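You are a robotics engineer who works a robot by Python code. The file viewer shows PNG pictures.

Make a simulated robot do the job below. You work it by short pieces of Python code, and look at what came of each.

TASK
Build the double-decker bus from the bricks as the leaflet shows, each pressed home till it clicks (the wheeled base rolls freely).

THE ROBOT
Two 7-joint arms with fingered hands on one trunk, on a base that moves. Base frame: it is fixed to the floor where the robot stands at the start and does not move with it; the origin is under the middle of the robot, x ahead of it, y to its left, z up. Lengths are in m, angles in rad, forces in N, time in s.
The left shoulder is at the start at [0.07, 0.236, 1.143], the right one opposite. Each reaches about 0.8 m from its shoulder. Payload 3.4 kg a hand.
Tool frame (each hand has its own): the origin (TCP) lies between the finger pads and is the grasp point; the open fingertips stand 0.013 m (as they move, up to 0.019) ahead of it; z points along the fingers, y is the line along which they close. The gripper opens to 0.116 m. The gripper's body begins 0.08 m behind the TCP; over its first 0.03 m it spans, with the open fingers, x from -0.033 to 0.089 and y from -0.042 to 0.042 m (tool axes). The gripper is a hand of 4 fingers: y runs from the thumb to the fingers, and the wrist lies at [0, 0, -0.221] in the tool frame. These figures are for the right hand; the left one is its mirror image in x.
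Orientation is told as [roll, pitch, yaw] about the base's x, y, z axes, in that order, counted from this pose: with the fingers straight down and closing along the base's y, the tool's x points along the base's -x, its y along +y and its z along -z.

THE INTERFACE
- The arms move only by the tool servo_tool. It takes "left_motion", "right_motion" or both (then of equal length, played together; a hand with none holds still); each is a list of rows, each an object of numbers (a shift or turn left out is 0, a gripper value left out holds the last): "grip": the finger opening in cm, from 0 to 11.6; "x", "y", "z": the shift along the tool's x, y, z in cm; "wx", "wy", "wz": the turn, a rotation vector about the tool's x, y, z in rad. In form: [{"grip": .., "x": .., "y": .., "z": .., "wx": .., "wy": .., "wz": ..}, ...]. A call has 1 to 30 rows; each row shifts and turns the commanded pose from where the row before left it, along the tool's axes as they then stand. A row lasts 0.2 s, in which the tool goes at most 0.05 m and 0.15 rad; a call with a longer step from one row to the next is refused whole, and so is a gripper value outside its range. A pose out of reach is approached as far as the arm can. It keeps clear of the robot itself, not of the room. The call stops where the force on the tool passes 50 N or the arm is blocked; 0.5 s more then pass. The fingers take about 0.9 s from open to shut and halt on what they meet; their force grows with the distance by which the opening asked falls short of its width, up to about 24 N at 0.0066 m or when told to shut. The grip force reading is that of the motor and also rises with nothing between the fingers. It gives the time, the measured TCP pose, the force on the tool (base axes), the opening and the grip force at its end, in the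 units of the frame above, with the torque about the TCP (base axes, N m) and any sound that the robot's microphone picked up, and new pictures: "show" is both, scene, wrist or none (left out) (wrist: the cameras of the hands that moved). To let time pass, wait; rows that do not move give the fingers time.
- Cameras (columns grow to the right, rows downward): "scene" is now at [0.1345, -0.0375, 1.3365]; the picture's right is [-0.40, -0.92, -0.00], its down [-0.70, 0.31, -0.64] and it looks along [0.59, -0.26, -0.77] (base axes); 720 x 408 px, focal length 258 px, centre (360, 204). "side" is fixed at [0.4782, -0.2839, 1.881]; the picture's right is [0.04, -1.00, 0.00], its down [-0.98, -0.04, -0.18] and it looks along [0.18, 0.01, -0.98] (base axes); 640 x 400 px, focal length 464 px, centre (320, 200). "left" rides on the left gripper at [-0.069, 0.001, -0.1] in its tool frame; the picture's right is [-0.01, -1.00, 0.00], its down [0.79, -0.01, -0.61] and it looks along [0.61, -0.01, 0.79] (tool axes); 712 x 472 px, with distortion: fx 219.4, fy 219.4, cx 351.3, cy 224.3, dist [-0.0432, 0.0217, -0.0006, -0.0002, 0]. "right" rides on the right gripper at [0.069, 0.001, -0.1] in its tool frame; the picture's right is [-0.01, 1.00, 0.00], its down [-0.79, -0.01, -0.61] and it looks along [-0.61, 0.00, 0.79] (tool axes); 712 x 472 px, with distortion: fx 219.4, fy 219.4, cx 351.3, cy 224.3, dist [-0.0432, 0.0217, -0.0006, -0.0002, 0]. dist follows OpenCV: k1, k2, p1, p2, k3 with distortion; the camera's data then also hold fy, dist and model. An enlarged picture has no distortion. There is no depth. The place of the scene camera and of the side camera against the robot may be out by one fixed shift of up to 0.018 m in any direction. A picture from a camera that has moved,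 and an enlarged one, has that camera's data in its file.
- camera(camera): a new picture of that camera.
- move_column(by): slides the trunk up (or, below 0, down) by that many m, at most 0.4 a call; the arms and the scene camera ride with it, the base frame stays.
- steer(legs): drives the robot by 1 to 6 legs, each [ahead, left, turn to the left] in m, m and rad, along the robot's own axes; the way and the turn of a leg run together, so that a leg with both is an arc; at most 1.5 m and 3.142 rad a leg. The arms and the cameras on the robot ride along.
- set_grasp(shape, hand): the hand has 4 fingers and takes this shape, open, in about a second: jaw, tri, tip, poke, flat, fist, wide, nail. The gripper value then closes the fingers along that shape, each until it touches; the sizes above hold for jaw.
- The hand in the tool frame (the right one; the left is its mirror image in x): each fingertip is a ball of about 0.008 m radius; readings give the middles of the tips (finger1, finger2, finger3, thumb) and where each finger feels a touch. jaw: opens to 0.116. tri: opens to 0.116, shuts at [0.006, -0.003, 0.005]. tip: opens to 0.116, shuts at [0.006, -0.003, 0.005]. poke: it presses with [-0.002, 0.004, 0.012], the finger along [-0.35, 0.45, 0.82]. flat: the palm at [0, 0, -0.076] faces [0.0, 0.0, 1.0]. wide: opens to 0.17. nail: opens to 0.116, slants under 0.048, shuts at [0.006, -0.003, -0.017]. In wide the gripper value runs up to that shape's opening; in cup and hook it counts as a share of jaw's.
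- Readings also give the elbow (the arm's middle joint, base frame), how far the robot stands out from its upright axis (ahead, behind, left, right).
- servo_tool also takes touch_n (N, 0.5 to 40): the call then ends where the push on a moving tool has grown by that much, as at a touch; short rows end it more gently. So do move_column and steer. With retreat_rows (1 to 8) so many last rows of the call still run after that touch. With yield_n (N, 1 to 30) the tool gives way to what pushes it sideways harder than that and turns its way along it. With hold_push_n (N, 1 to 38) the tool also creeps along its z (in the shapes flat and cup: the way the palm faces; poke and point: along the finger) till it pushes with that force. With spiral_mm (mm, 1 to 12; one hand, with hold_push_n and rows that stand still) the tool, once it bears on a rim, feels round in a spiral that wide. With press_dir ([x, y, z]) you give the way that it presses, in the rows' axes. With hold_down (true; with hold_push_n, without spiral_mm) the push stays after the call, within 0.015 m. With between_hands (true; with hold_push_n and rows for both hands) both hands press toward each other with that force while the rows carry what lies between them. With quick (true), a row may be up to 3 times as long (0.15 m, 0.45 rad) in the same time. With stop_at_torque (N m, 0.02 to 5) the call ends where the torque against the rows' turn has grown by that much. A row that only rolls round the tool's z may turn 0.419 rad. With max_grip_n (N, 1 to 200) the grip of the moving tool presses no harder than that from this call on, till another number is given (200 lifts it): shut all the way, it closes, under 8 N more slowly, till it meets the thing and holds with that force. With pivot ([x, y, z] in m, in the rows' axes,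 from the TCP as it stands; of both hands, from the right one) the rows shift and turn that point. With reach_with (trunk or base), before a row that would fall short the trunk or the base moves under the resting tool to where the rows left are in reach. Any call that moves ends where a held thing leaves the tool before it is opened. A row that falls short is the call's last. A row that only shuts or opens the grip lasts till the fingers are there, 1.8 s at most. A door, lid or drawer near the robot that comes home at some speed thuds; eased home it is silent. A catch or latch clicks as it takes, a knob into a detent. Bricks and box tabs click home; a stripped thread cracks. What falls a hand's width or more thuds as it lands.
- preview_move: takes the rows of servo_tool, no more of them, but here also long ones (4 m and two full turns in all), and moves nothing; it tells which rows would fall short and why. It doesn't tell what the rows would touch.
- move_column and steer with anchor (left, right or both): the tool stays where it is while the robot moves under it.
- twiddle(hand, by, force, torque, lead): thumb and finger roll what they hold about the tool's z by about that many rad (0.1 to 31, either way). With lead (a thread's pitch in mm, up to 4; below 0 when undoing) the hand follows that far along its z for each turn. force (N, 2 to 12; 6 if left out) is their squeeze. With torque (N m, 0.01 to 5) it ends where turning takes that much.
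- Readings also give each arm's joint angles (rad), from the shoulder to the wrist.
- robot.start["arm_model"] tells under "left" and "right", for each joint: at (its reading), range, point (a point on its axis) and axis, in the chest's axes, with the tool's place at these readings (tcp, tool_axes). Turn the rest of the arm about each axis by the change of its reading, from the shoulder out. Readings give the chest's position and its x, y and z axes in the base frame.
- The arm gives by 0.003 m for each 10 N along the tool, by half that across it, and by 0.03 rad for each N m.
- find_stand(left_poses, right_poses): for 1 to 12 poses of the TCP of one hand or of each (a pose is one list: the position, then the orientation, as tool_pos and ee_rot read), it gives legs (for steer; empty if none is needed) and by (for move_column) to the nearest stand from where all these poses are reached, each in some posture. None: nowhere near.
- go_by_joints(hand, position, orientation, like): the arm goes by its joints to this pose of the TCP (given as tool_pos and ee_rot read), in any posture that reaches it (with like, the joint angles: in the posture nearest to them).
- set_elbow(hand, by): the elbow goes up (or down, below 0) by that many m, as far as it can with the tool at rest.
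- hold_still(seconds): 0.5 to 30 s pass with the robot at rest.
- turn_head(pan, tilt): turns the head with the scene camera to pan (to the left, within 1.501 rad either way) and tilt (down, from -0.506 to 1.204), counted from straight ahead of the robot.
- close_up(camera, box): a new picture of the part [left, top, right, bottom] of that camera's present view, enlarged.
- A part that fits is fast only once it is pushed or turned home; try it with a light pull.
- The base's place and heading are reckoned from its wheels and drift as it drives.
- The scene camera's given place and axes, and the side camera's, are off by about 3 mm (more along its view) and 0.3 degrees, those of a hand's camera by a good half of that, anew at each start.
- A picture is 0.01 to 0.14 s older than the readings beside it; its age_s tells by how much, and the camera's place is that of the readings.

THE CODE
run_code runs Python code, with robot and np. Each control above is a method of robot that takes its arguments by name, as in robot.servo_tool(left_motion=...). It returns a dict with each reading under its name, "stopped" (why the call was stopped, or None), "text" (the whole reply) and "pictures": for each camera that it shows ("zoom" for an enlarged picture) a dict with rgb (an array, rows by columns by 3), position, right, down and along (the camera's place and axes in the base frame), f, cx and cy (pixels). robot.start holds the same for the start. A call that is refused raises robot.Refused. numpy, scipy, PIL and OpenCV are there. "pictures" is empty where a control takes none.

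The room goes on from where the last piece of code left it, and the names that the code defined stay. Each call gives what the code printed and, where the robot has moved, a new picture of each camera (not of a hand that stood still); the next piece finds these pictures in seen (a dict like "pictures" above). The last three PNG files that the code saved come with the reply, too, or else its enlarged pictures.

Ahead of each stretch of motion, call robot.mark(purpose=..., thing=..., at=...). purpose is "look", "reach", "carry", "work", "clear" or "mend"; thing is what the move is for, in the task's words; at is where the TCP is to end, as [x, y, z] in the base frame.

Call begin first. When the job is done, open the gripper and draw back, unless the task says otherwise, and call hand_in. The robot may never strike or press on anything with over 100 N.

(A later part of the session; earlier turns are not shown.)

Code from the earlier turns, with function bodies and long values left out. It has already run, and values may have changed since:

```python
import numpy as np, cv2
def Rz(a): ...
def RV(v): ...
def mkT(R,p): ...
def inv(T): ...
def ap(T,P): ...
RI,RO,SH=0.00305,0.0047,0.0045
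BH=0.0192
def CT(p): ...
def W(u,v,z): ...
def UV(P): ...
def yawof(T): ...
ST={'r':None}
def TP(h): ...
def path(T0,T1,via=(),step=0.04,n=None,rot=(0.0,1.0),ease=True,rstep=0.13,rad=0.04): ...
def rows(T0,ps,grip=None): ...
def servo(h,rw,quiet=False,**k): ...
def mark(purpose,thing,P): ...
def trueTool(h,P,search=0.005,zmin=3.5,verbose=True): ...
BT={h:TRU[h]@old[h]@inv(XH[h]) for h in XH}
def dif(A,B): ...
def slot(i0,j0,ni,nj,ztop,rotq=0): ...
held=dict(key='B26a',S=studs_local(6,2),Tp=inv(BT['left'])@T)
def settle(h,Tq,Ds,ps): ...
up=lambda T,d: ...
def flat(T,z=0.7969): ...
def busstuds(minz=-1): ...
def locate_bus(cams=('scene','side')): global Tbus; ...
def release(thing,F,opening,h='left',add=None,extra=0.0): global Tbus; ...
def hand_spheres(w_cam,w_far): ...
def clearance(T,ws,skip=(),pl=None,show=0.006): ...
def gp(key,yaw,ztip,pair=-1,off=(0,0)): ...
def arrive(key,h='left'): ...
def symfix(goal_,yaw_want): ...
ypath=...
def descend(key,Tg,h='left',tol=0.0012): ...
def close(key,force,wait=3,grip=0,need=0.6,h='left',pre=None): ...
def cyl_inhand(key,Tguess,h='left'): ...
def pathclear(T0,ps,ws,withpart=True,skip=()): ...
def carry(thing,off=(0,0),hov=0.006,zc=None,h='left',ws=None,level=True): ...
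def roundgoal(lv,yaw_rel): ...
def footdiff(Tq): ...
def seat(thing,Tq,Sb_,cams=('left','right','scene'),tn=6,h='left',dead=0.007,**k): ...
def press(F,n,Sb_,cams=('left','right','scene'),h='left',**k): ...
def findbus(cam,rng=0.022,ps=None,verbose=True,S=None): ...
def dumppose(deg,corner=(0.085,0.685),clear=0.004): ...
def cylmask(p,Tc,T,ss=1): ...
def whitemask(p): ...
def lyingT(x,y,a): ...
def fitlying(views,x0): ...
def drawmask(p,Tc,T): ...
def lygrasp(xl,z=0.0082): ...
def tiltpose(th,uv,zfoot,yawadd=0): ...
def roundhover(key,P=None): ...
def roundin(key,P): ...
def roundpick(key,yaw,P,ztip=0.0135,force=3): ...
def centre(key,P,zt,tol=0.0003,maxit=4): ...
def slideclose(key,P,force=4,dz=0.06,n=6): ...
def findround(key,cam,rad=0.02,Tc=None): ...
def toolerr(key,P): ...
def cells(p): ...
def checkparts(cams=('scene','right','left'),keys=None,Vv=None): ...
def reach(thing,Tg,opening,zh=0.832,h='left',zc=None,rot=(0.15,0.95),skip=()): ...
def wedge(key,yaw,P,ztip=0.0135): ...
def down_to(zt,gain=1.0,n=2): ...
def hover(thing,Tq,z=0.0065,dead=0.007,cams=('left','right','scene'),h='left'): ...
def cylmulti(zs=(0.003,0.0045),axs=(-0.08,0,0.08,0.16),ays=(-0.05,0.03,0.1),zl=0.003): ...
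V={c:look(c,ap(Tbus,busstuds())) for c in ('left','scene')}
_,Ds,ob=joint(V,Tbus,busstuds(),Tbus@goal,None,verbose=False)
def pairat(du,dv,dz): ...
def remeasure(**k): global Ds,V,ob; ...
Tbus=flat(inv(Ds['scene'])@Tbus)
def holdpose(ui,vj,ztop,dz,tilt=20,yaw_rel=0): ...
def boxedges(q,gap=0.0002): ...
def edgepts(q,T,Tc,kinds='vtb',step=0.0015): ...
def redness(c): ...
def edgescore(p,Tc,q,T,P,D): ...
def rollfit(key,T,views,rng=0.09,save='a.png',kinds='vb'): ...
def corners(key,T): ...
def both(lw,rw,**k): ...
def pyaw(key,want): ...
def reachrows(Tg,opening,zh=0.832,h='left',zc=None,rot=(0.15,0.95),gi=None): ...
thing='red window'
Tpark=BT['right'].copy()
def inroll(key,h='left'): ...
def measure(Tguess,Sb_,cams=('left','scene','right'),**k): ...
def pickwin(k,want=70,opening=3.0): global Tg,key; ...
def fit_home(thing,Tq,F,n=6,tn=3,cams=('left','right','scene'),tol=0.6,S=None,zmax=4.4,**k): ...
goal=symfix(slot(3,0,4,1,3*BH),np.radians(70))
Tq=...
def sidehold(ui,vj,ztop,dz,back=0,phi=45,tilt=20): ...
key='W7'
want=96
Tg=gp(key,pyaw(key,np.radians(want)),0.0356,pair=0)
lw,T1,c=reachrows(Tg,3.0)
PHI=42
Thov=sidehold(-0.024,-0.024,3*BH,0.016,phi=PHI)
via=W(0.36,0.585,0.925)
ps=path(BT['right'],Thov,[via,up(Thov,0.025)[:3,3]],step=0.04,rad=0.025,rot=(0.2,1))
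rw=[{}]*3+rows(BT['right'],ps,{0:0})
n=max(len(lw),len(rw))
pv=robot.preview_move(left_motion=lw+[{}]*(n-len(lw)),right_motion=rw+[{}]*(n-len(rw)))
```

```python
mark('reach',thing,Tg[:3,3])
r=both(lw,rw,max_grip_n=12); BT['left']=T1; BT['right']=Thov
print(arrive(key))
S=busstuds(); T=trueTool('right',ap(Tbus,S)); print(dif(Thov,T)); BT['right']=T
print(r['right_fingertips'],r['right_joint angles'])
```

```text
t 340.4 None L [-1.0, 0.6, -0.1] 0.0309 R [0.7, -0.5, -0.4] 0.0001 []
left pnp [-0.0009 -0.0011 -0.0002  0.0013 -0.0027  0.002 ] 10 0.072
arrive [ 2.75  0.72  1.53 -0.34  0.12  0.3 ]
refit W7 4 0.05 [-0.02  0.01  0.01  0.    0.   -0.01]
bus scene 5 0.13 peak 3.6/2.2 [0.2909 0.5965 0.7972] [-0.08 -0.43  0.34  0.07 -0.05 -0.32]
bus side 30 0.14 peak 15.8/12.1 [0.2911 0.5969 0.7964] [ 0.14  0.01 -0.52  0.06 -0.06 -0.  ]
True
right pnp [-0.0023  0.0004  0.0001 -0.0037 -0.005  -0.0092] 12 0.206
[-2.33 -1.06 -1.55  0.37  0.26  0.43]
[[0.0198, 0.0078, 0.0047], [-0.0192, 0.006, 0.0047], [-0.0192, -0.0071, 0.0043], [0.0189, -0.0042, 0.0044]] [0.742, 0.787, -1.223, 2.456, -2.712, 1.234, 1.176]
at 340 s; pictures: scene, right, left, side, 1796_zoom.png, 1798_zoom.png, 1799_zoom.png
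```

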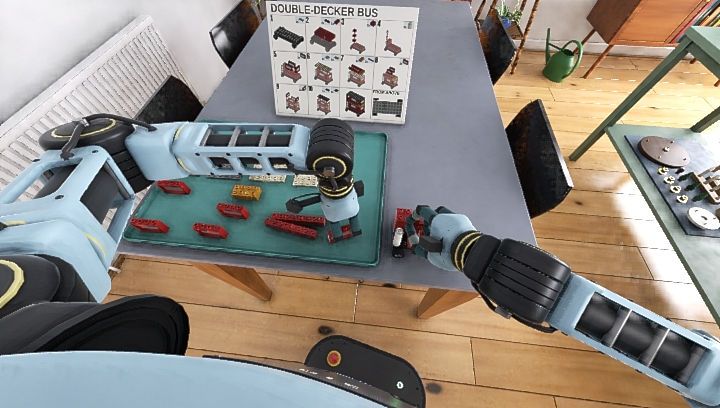

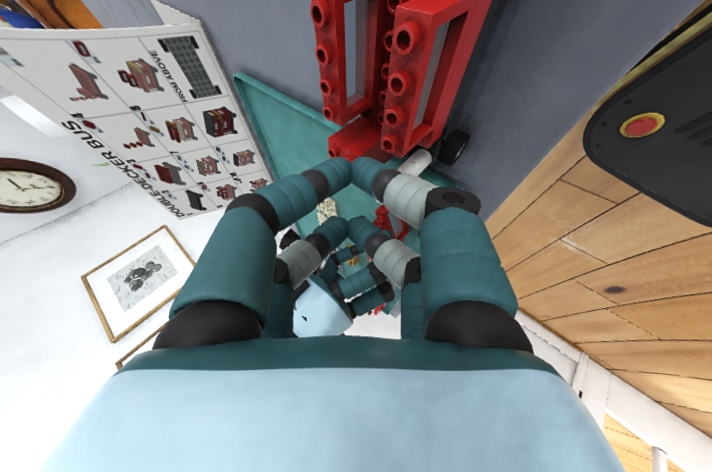

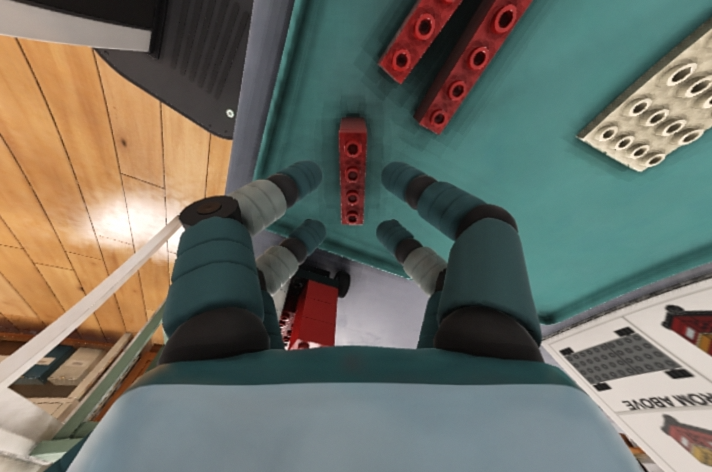

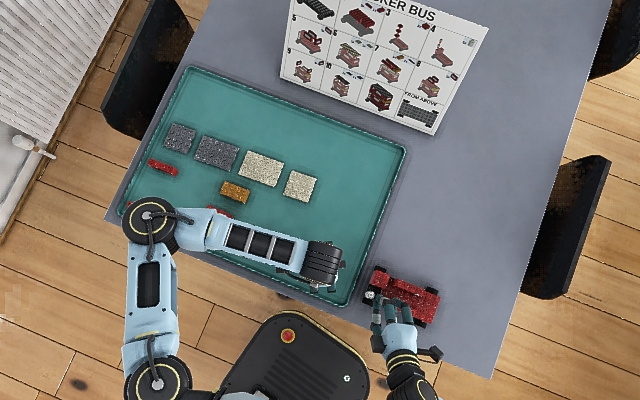

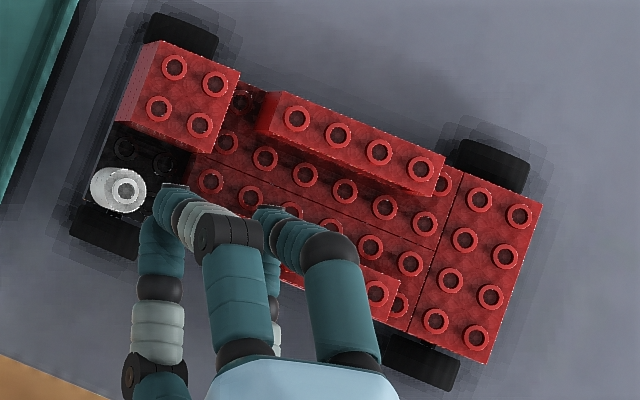

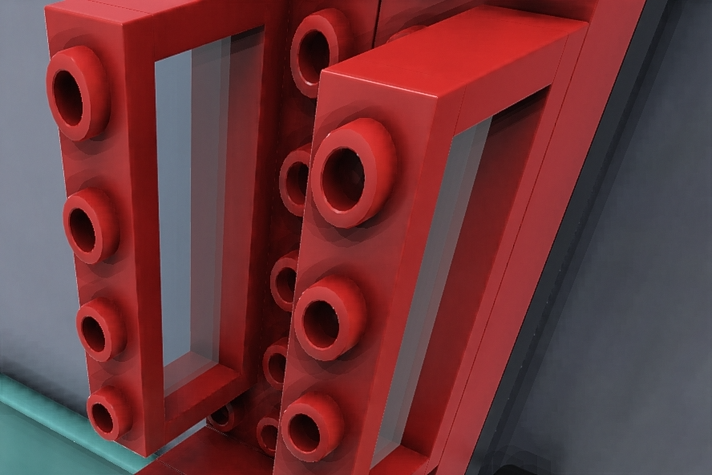

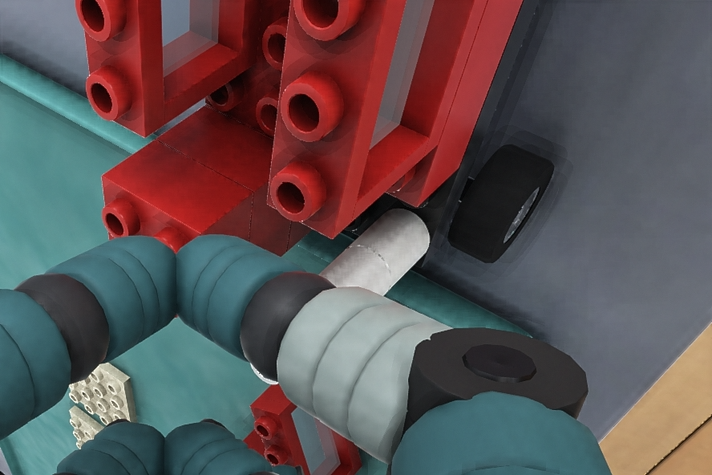

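```python
def locate_bus(cams=('scene','side')):
    global Tbus
    res=[(c,)+tuple(findbus(c)) for c in cams]; res=[x for x in res if x[2]>=5 and x[3]<0.4]
    if not res: print('BUS NOT FOUND'); return False
    x=max(res,key=lambda x:x[2]*(2 if x[0]=='scene' else 1)); T=x[1]
    if x[0]=='side': T=T@mkT(Rz(np.radians(-0.07)),[-0.00005,0.0004,0])
    Tbus=flat(T); return True
locate_bus()
def holdon(f,F=6):
    mark('work','wheeled base',f(0)[:3,3])
    ps=[f(d) for d in (0.011,0.007,0.004,0.002,0.0005,-0.001,-0.0025,-0.004,-0.0055)]
    r=servo('right',rows(BT['right'],ps),touch_n=3,quiet=True); print(r['stopped'] is not None,r['right_ft_force'])
    assert r['stopped']
    pd=(TP('right')[:3,:3].T@[0,0,-1.]).tolist()
    r=servo('right',[{}]*3,hold_push_n=F,hold_down=True,press_dir=pd); BT['right']=f(-0.003); return r
Tb0=Tbus.copy()
r=holdon(lambda d: sidehold(-0.024,-0.024,3*BH,d,phi=PHI))
locate_bus()
Tg=gp(key,pyaw(key,np.radians(want)),0.0356,pair=0)
mark('reach',thing,Tg[:3,3])
d=descend(key,Tg)
r=close(key,24,wait=3,grip=0.2,pre=Tg if np.abs(d[:3]).max()>0.9 else None); inroll(key)
print(r['right_ft_force'])
```

```text
bus scene 5 0.11 peak 3.6/2.2 [0.2909 0.5965 0.7972] [ 0.    0.03  0.33  0.07 -0.07 -0.01]
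bus side 30 0.16 peak 15.6/12.1 [0.2912 0.5969 0.7962] [ 0.27  0.45 -0.71  0.04 -0.09  0.32]
True [-0.4, 0.4, 1.0]
right t=343.6 uvz [0.2526 0.571  0.873 ] rp [-0.766 -0.26 ] yaw 84.37 F [-0.4, 0.2, 5.4] M [-0.1, 0.02, -0.02] w 0.0001 g 12.2 | right joints allow a turn about the tool's z of: [2.443, -5.236]
bus scene 7 0.12 peak 4.9/2.8 [0.2905 0.5965 0.7973] [-0.64 -0.77  0.37  0.02 -0.06 -0.2 ]
bus side 30 0.14 peak 15.8/12.3 [0.2908 0.5969 0.7964] [-0.3  -0.41 -0.46  0.05 -0.08  0.06]
left t=344.7 uvz [0.091  0.5874 0.8063] rp [0.004 0.003] yaw 96.46 F [-0.1, 0.5, -0.5] M [0.02, 0.02, 0.01] w 0.0309 g 0.1 | left joints allow a turn about the tool's z of: [4.887, -1.396]
down [-0.27 -0.94 -0.07 -0.02  0.16 -0.05]
left t=346.5 uvz [0.0923 0.5877 0.8063] rp [0.004 0.003] yaw 96.46 F [0.7, 0.4, -0.5] M [-0.02, 0.02, -0.02] w 0.0143 g 23.4 | left_touch: [[-0.0184, 0.0081, 0.0035], [0.019, 0.0091, 0.0036], [0.0176, -0.0069, 0.004], [-0.0177, -0.0078, 0.003]] ; left joints allow a turn about the tool's z of: [4.887, -1.396]
[[-0.0189, 0.0124, 0.0041], [0.019, 0.0132, 0.004], [0.019, -0.0114, 0.0038], [-0.018, -0.0122, 0.0032]]
inhand 4 0.08 [ 0.55 -0.98  1.5   0.    0.79 -1.15]
in tool [ 0.0006  0.001  -0.0038]
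roll 1.6 [(np.float64(1.6), np.float32(19.6))]
in tool [ 0.5541  0.9817 -3.8289] axis [ 0.0132  0.0281 -0.9995]
[-0.2, 0.0, 5.3]
at 347 s; pictures: scene, right, left, side, a.png
```

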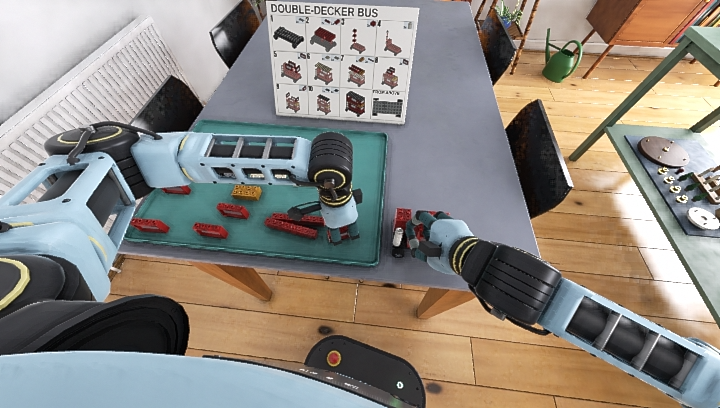

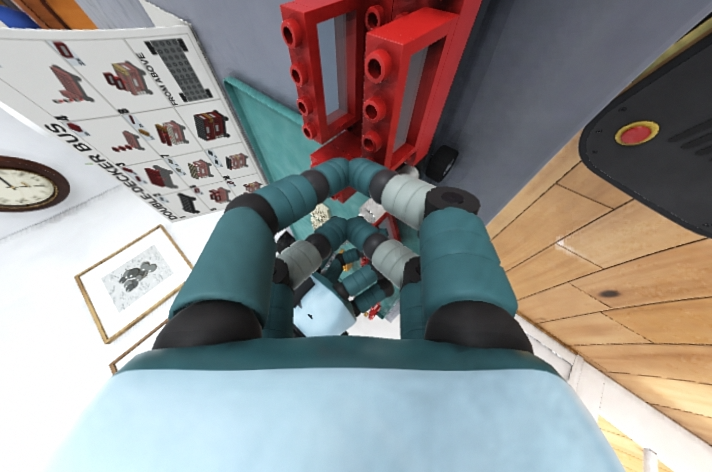

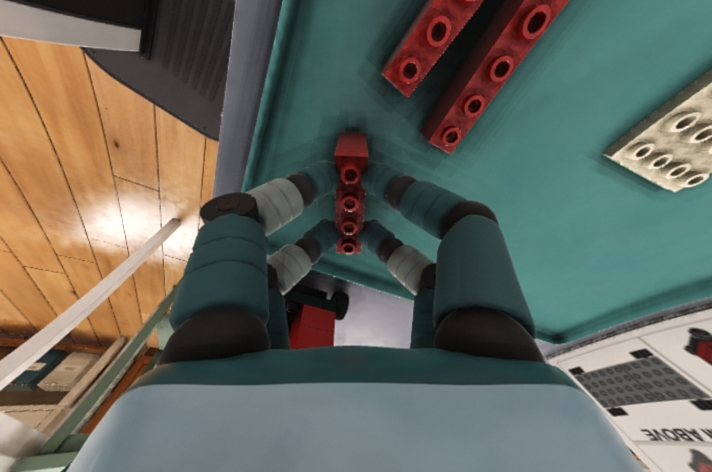

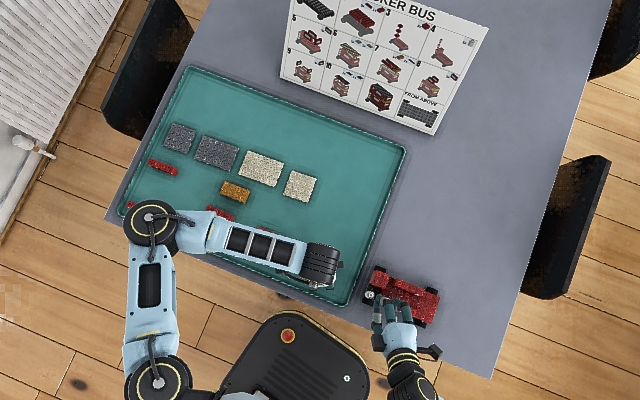

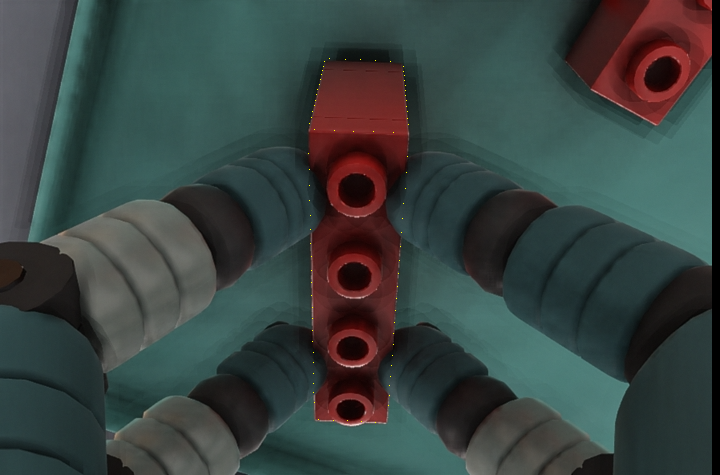

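```python
def fullhand(T,h,w):
    S=np.concatenate(list(hand_spheres(w,w).values()))[::2].copy(); ex=[]
    for z in (-0.095,-0.12,-0.145):
        for a in (-0.015,0.015):
            for b in (-0.024,0,0.024): ex.append([a,b,z,0.02])
    for x in (-0.045,-0.06,-0.075): ex.append([x,0,-0.105,0.02])
    ex+=[[-0.075,0,-0.125,0.022],[0.042,0,-0.125,0.02],[0,0,-0.17,0.042],[0,0,-0.221,0.06]]
    S=np.vstack([S,ex])
    if h=='right': S[:,0]*=-1
    return np.c_[ap(T,S[:,:3]),S[:,3]]
def handgap(Tl,wl=0.012,wr=0.0,part=True):
    A=fullhand(Tl,'left',wl); B=fullhand(BT['right'],'right',wr)
    if part: C=corners(held['key'],Tl@held['Tp']); A=np.vstack([A,np.c_[C,np.zeros(len(C))]])
    D=np.linalg.norm(A[:,None,:3]-B[None,:,:3],axis=2)-A[:,None,3]-B[None,:,3]; i,j=np.unravel_index(D.argmin(),D.shape)
    return round(D.min()*1000,1),UV(A[i,:3]).round(3)
def carryrows(hov,via,rot=(0.15,0.8)):
    Tpart=Tbus@mkT(np.eye(3),[0,0,SH+hov])@goal; Th=Tpart@inv(held['Tp'])
    ps=ypath(BT['left'],Th,via(BT['left'][:3,3],Th[:3,3]),step=0.045,rot=rot,rad=0.025)
    F=np.array(ST['r']['left_fingertips']); ws=(F[0,1]-F[3,1]-0.016,F[1,1]-F[2,1]-0.016)
    print(len(ps),'clear',pathclear(BT['left'],ps,ws,skip=[held['key']]),'hands',min((handgap(T) for T in ps),key=lambda x:x[0]))
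    return ps,Th,Tpart
goal=symfix(slot(9,0,1,4,3*BH,rotq=1),np.radians(-20))
Th=Tbus@goal@inv(held['Tp']); print(np.degrees(yawof(Th)),clearance(up(Th,-0.002),[(0.012,0.012),(0.024,0.024),(0.028,0.028)],skip=[key]),handgap(Th,0.028))
ps,Th,Tp_=carryrows(0.006,lambda a,b:[[a[0],a[1],0.885],W(0.19,0.67,0.905),W(0.33,0.665,0.905),[b[0],b[1],0.90]])
pv=robot.preview_move(left_motion=rows(BT['left'],ps)); print(pv['text'][:700])
```

```text
-18.7407437145571 {'f1-@W6': 5.0, 'f2-@W5': 5.9} (np.float64(19.4), array([0.32 , 0.579, 0.897]))
24 clear (np.float64(0.006847627326307994), '@B24', 23, 24) hands (np.float64(15.1), array([0.324, 0.579, 0.924]))
every row is in reach
left fingertips at the last pose, as now bent (base frame): [[0.463, -0.54, 0.857], [0.428, -0.527, 0.857], [0.42, -0.551, 0.856], [0.455, -0.563, 0.857]]
at 347 s; pictures: scene, side
```

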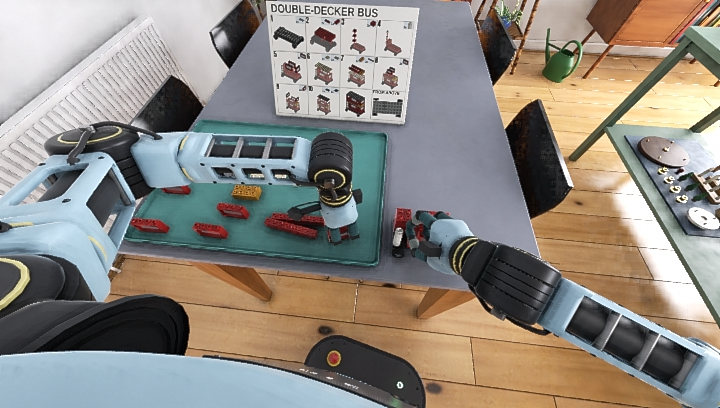

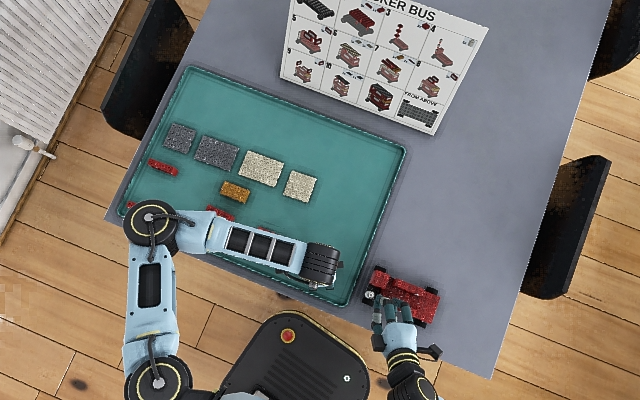

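```python
mark('carry',thing,Th[:3,3]-[0,0,0.0105])
r=servo('left',rows(BT['left'],ps)); BT['left']=Th
print(r['right_ft_force'])
S=busstuds()
locate_bus(); Tq=measure(Tp_,S,cams=('left','right'))
```

```text
left t=352.5 uvz [0.3637 0.5986 0.8605] rp [0.03  0.016] yaw -18.82 F [0.8, -1.0, 0.9] M [0.0, -0.03, 0.03] w 0.0144 g 23.6 | left_touch: [[-0.0174, 0.0082, 0.004], [0.0195, 0.0089, 0.004], [0.0174, -0.0075, 0.0033], [-0.0182, -0.0078, 0.0027]] ; left joints allow a turn about the tool's z of: [2.967, -3.142]
[-0.1, -0.4, 5.7]
bus scene 7 0.08 peak 4.8/2.8 [0.2916 0.5965 0.7974] [ 0.86 -0.76  0.47  0.03 -0.05 -0.18]
bus side 0 9 peak 0.2/0.2 [0.281  0.6005 0.7969] [-9.8  3.2  0.   0.   0.   0. ]
 left/b n=17 e=0.39 left/p n=4 e=0.19 right/b n=7 e=0.38  sd [0.48 0.04 0.69 2.85 0.61 0.08]
rel(bus axes) [ 0.69 -1.36 10.22 -0.31 -0.   -0.28]
Traceback (most recent call last):
  File "code156", line 5, in <module>
    locate_bus(); Tq=measure(Tp_,S,cams=('left','right'))
                     ~~~~~~~^^^^^^^^^^^^^^^^^^^^^^^^^^^^^
  File "code144", line 10, in measure
    p=look(c,ap(inv(Ds[c]),corners(held['key'],Tq)),tiles=False)[0]; views.append((p,Ds[c]@CT(p)))
      ~~~~~~~~~~~~~~~~~~~~~~~~~~~~~~~~~~~~~~~~~~~~~~~~~~~~~~~~~~^^^
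IndexError: list index out of range
at 352 s; pictures: scene, left, side, 1836_zoom.png, 1837_zoom.png, 1839_zoom.png
```

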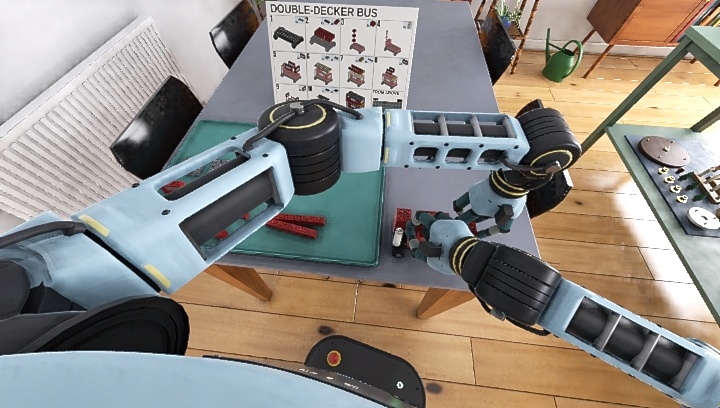

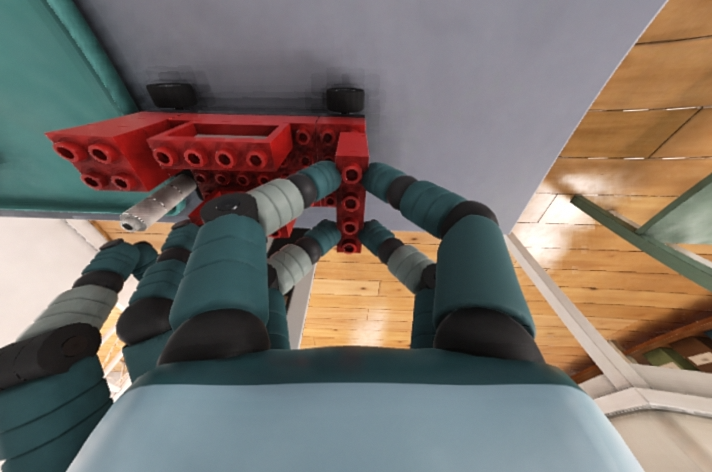

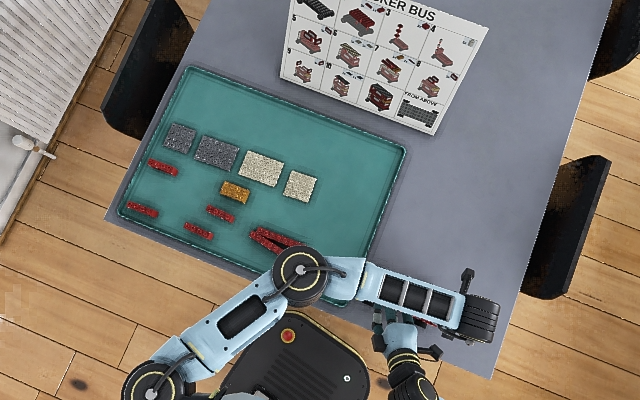

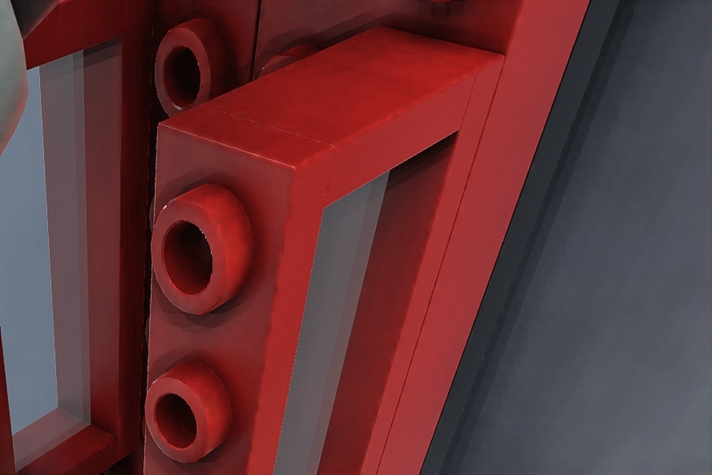

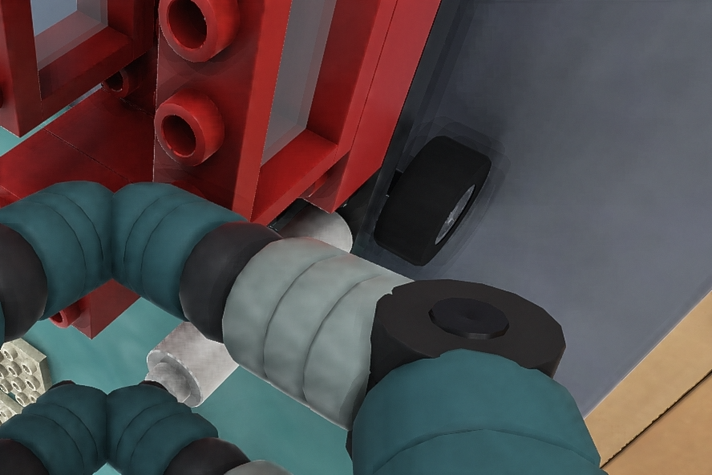

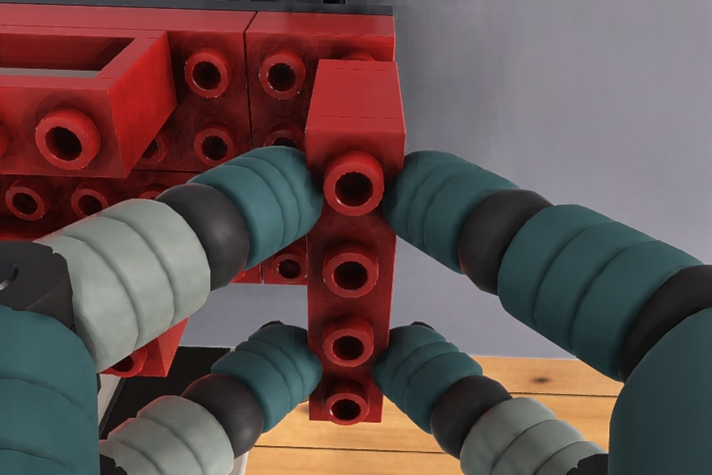

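```python
C1=('left',)
Tq=measure(Tp_,S,cams=C1)
d=footdiff(Tq); print(d)
if np.hypot(d[0],d[1])<4.5 and abs(d[3])<2:
    Tq,d,r=seat(thing,Tq,S,cams=C1,tn=3); print(d, r['right_ft_force'])
```

```text
left/b n=17 e=0.39 left/p n=4 e=0.19  sd [0.48 0.04 0.69 2.85 0.61 0.08]
rel(bus axes) [ 0.69 -1.36 10.22 -0.31 -0.   -0.28]
roll -1.26 [(np.float64(-1.26), np.float32(16.1))]
FOOT (bus axes) [-0.2532 -1.5871 10.2288] rot [-0.3107  1.26   -0.2792]
[ 1.59 -0.25 10.23 -1.26 -0.31 -0.28]
touch [0.5, 0.5, -0.7] [0.0, 0.02, 0.0] []
 left/b n=17 e=0.35 left/p n=4 e=0.15  sd [0.5  0.04 0.72 2.85 0.64 0.09]
rel(bus axes) [-0.39 -0.19  4.55 -0.42 -0.    0.18]
roll -0.57 [(np.float64(-0.57), np.float32(17.6))]
FOOT (bus axes) [-0.8186 -0.5016  4.5552] rot [-0.4219  0.573   0.173 ]
[ 0.5  -0.82  4.56 -0.57 -0.42  0.17] [-0.6, -0.2, 5.8]
at 354 s; pictures: scene, left, side, a.png
```

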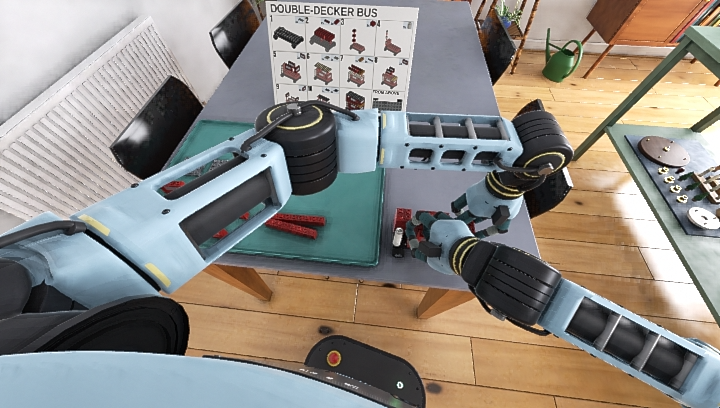

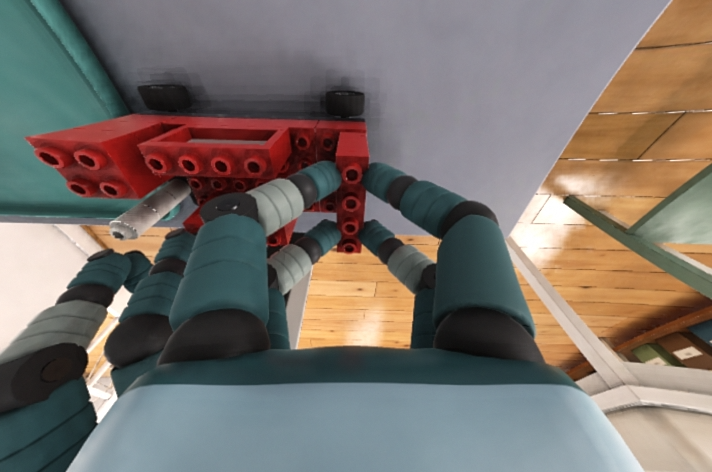

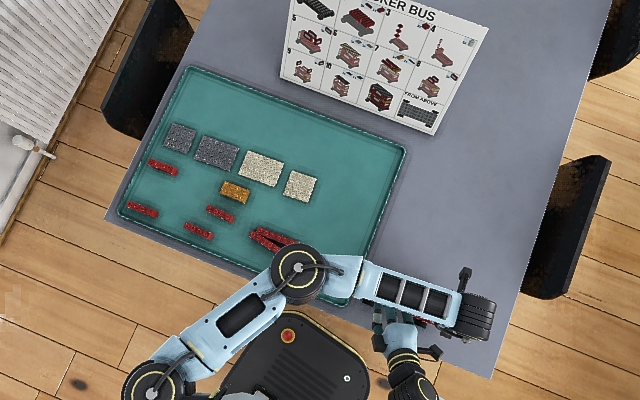

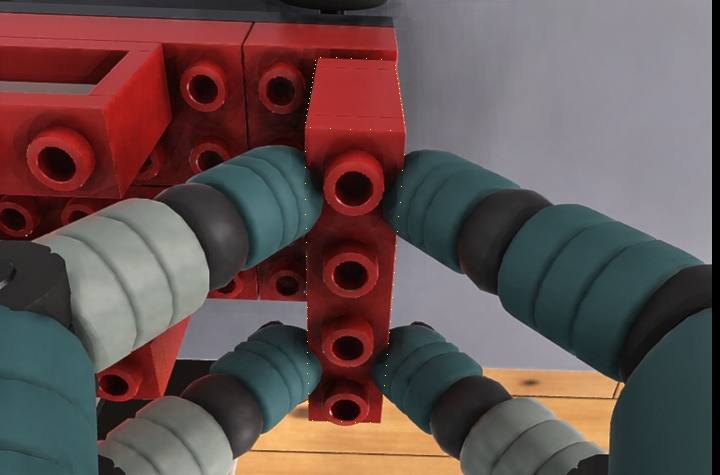

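```python
Tq,d,r=seat(thing,Tq,S,cams=C1,tn=4); print(d, r['right_ft_force'])
```

```text
touch [-1.1, -0.2, -1.0] [-0.03, 0.0, 0.04] []
 left/b n=18 e=0.36 left/p n=4 e=0.06  sd [0.48 0.04 0.7  2.85 0.62 0.09]
rel(bus axes) [ 0.12  0.06  3.32  0.16  0.   -0.01]
roll -0.46 [(np.float64(-0.46), np.float32(18.1))]
FOOT (bus axes) [-0.2265  0.1834  3.3233] rot [ 0.1627  0.4584 -0.0141]
[-0.18 -0.23  3.32 -0.46  0.16 -0.01] [0.2, 1.1, 6.0]
at 356 s; pictures: scene, side, a.png
```

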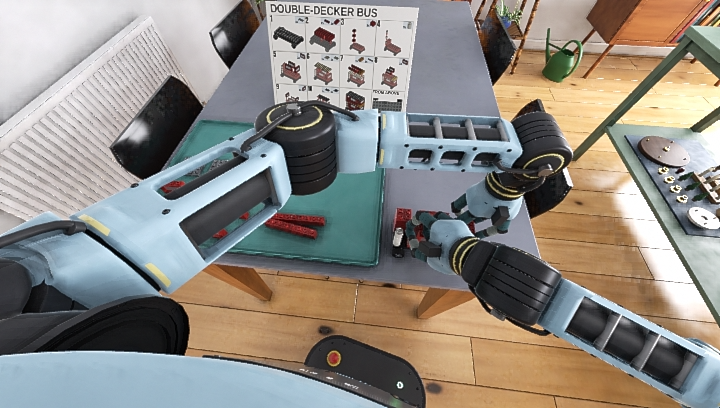

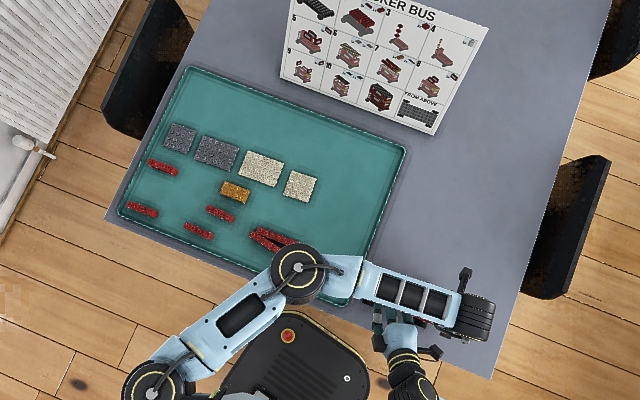

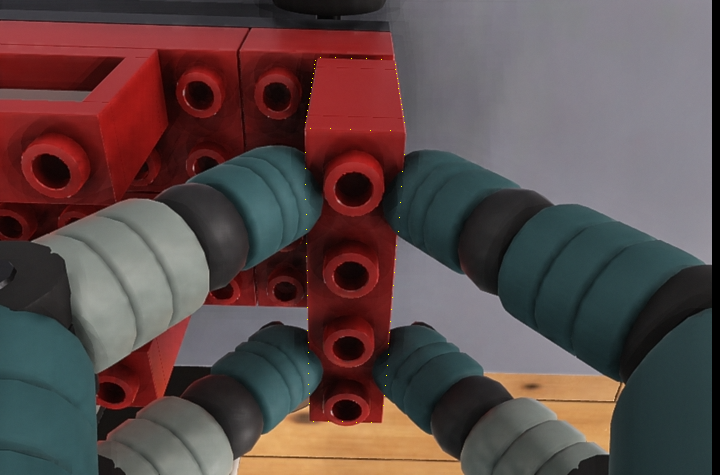

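```python
def press(F,n,Sb_,cams=('left','right','scene'),h='left',**k):
    pd=(BT[h][:3,:3].T@[0,0,-1.]).tolist()
    r=servo(h,[{}]*n,hold_push_n=F,press_dir=pd)
    Tq=measure(up(Tbus@goal,0.001),Sb_,cams=cams,**k)
    return Tq,footdiff(Tq),r
Tq,d,r=press(20,6,S,cams=C1); print(d,r['right_ft_force'])
```

```text
left t=357.4 uvz [0.3625 0.5985 0.8493] rp [0.007 0.004] yaw -18.76 F [1.6, 0.0, 19.7] M [0.07, 0.03, -0.07] w 0.0149 g 24.3 | left_touch: [[-0.018, 0.0078, 0.003], [0.0193, 0.0077, 0.004], [0.0194, -0.0066, 0.0042], [-0.018, -0.0079, 0.0029]] ; left joints allow a turn about the tool's z of: [2.967, -3.142] ; heard: click
 left/b n=17 e=0.32 left/p n=4 e=0.17  sd [0.49 0.04 0.72 2.85 0.65 0.09]
rel(bus axes) [ 0.31  0.4   0.23 -0.14 -0.    0.02]
roll -0.69 [(np.float64(-0.69), np.float32(17.5))]
FOOT (bus axes) [-0.2069  0.2964  0.2286] rot [-0.1391  0.6875  0.0218]
[-0.3  -0.21  0.23 -0.69 -0.14  0.02] [1.5, -0.4, 5.2]
at 357 s; pictures: scene, left, side, a.png
```

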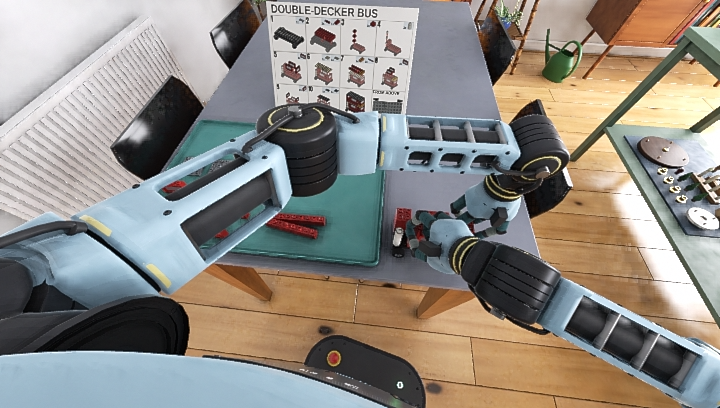

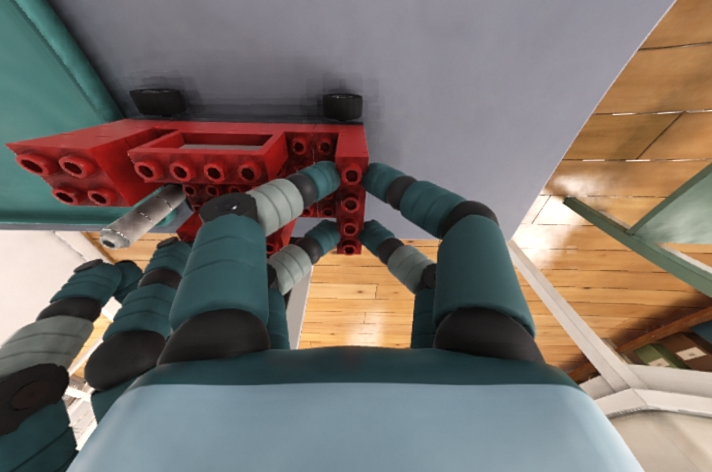

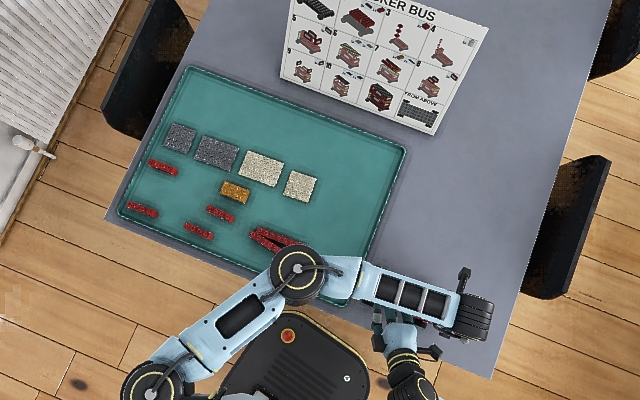

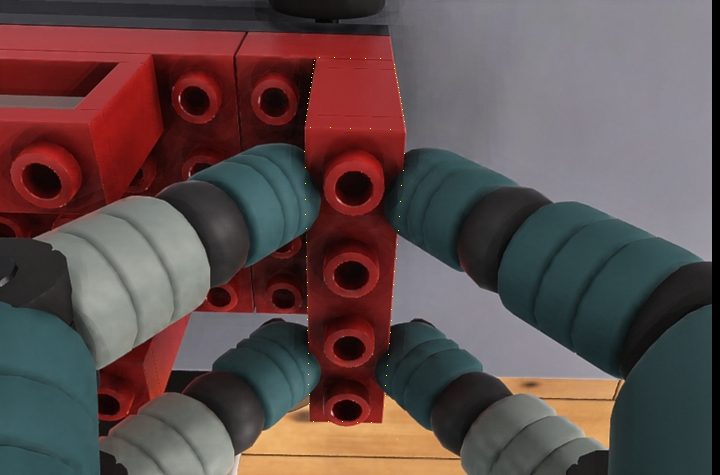

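```python
settle('left',Tq,Ds,V['left']); print(held['Tp'][:3,3]*1000)
ok=release(thing,19.5,2.6,add=(key,9,0,1,4,BH,3*BH))
print(ST['r']['right_ft_force'])
for k in ('C46','C44','G46','G44'):
    for off in (0,0.008):
        Tg=gp(k,pyaw(k,np.radians(70)),0.008,pair=0,off=(off,0))
        print(k,off,[clearance(Tg,[(w,w)],skip=[k]) for w in (0.072,0.076,0.08)])
```

```text
[ 0.4608  0.5128 -4.9957]
left t=359.1 uvz [0.3641 0.5997 0.8496] rp [0.01  0.006] yaw -18.76 F [0.3, -0.6, 0.3] M [0.04, -0.01, -0.02] w 0.0267 g 0.1 | left joints allow a turn about the tool's z of: [2.967, -3.142]
[[-0.0183, 0.021, 0.0037], [0.0197, 0.0212, 0.0036], [0.0184, -0.0217, 0.0045], [-0.0184, -0.02, 0.0036]]
free
[-0.5, 0.3, 5.3]
C46 0 [{'f1-Y24': 3.9}, {'f1-Y24': 2.4}, {'f1-Y24': 0.9}]
C46 0.008 [{'f1-Y24': 3.8}, {'f1-Y24': 2.3}, {'f1-Y24': 0.8}]
C44 0 [{}, {}, {}]
C44 0.008 [{}, {}, {}]
G46 0 [{}, {}, {}]
G46 0.008 [{}, {}, {}]
G44 0 [{}, {}, {}]
G44 0.008 [{}, {}, {}]
at 359 s; pictures: scene, left, side
```

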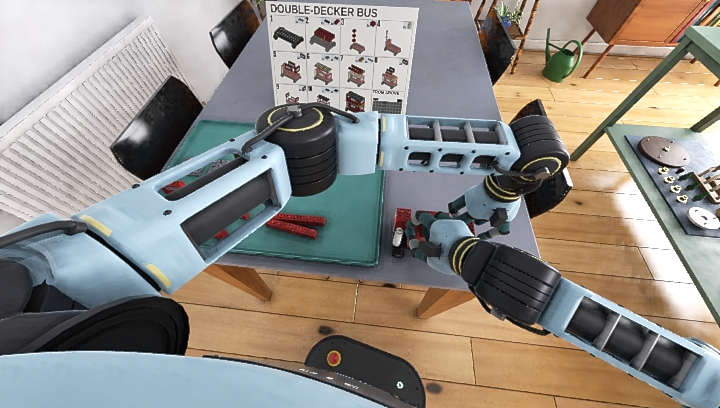

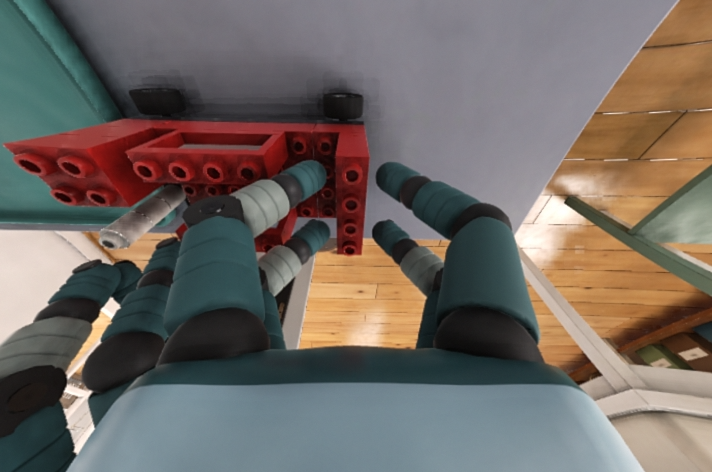

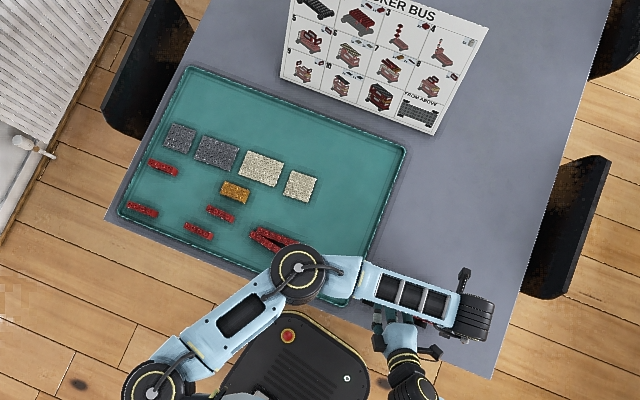

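```python
key='C46'; thing='large cream plate'
Tg=gp(key,pyaw(key,np.radians(70)),0.008,pair=0)
T1=Tg.copy(); T1[2,3]=0.812; T0=BT['left']; p0=T0[:3,3]
ps=ypath(T0,T1,[[p0[0],p0[1],0.885],W(0.325,0.675,0.893),[T1[0,3],T1[1,3],0.85]],step=0.045,rot=(0.25,0.95),rad=0.022)
gi=8
print(len(ps),pathclear(ps[0],ps[1:gi+3],(0.027,0.027),withpart=False),pathclear(ps[gi-1],ps[gi:],(0.074,0.074),withpart=False),min((handgap(T,0.03 if i<gi else 0.074,part=False) for i,T in enumerate(ps)),key=lambda x:x[0]))
print([UV(T[:3,3]).round(3) for T in ps[:9]])
lw=rows(T0,ps,{gi:7.4})
Tr=BT['right']
pr=path(Tr,Tpark,[up(Tr,0.045)[:3,3],W(0.36,0.585,0.925)],step=0.04,rad=0.02,rot=(0.1,0.9))
rw=[{}]*8+rows(Tr,pr,{len(pr)-4:8.0})
n=max(len(lw),len(rw)); print(len(lw),len(rw))
pv=robot.preview_move(left_motion=lw+[{}]*(n-len(lw)),right_motion=rw+[{}]*(n-len(rw))); print(pv['text'][:400])
```

```text
18 (np.float64(0.011000888635809739), '@W7', 0, 10) (np.float64(0.01789109723637882), 'Y24', 9, 10) (np.float64(12.6), array([0.305, 0.604, 0.925]))
[array([0.364, 0.598, 0.867]), array([0.351, 0.623, 0.887]), array([0.335, 0.656, 0.891]), array([0.305, 0.677, 0.891]), array([0.27 , 0.684, 0.888]), array([0.234, 0.69 , 0.884]), array([0.197, 0.696, 0.881]), array([0.161, 0.703, 0.878]), array([0.125, 0.709, 0.874])]
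18 17
every row is in reach
left fingertips at the last pose, as now bent (base frame): [[0.741, -0.105, 0.808], [0.728, -0.141, 0.808], [0.768, -0.155, 0.808], [0.779, -0.12, 0.808]]
right fingertips at the last pose, as now bent (base frame): [[0.391, -0.684, 0.909], [0.404, -0.65, 0.921], [0.414, -0.653, 0.92], [0.4, -0.687, 0.908]]
at 359 s; pictures: scene, side
```

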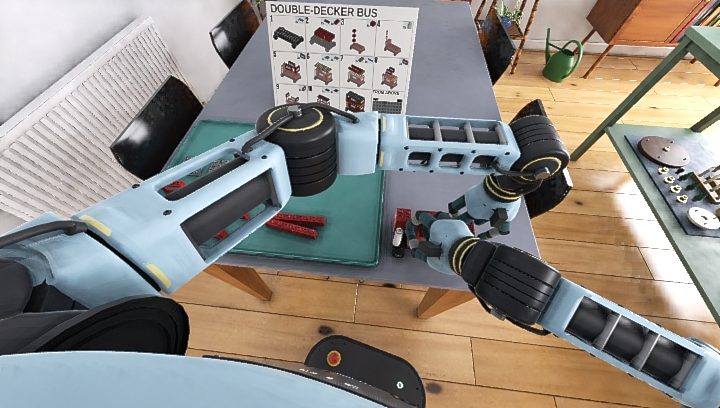

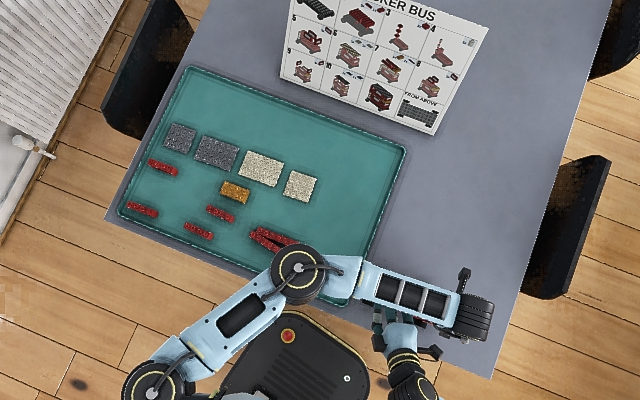

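```python
Ta=up(T0,0.012)
ps=[Ta]+ypath(Ta,T1,[[p0[0],p0[1],0.893],W(0.325,0.675,0.897),[T1[0,3],T1[1,3],0.85]],step=0.045,rot=(0.25,0.95),rad=0.02)
lw=rows(T0,ps,{9:7.4}); rw=[{}]+rw
mark('reach',thing,Tg[:3,3])
r=both(lw,rw,max_grip_n=200); BT['left']=T1; BT['right']=Tpark
print(arrive(key))
Vv=checkparts(('scene','right'))
```

```text
t 364.2 None L [0.0, 0.4, 0.0] 0.0721 R [-0.3, -0.6, 0.7] 0.0796 []
left pnp [-0.0017 -0.0016  0.0003 -0.0016 -0.0002  0.0001] 19 0.067
arrive [-0.46 -0.61 -0.78  0.15  0.12  0.01]
refit C46 24 0.13 [-1.5   4.25 -0.02  0.07 -0.07  2.26]
bus scene 31 0.16 peak 18.1/9.9 [0.2911 0.5968 0.7972] [-0.55  0.24  0.32 -0.07  0.    0.25]
bus side 33 0.17 peak 16.2/9.5 [0.2911 0.5969 0.7972] [-0.56  0.34  0.29  0.03  0.03  0.24]
True
B26a [-0.   -0.13 -0.07  0.42 -0.06  0.03]
B26b [ 0.02  0.09  0.02  0.18 -0.02 -0.01]
B24 [-0.11  0.1  -0.05  0.13 -0.   -0.05]
Q3 [ 0.02  0.05 -0.07 -0.07 -0.13  0.03]
O3 [-0.41 -0.06 -0.14  0.   -0.    0.  ]
W6 [-0.02 -0.28  0.13  0.   -0.08 -0.01]
W5 [-0.11  0.12  0.1   0.    0.03 -0.01]
W7 [ 0.31 -0.07  0.03  0.11  0.   -0.17]
at 364 s; pictures: scene, right, left, side, 1895_zoom.png, 1897_zoom.png, 1899_zoom.png
```

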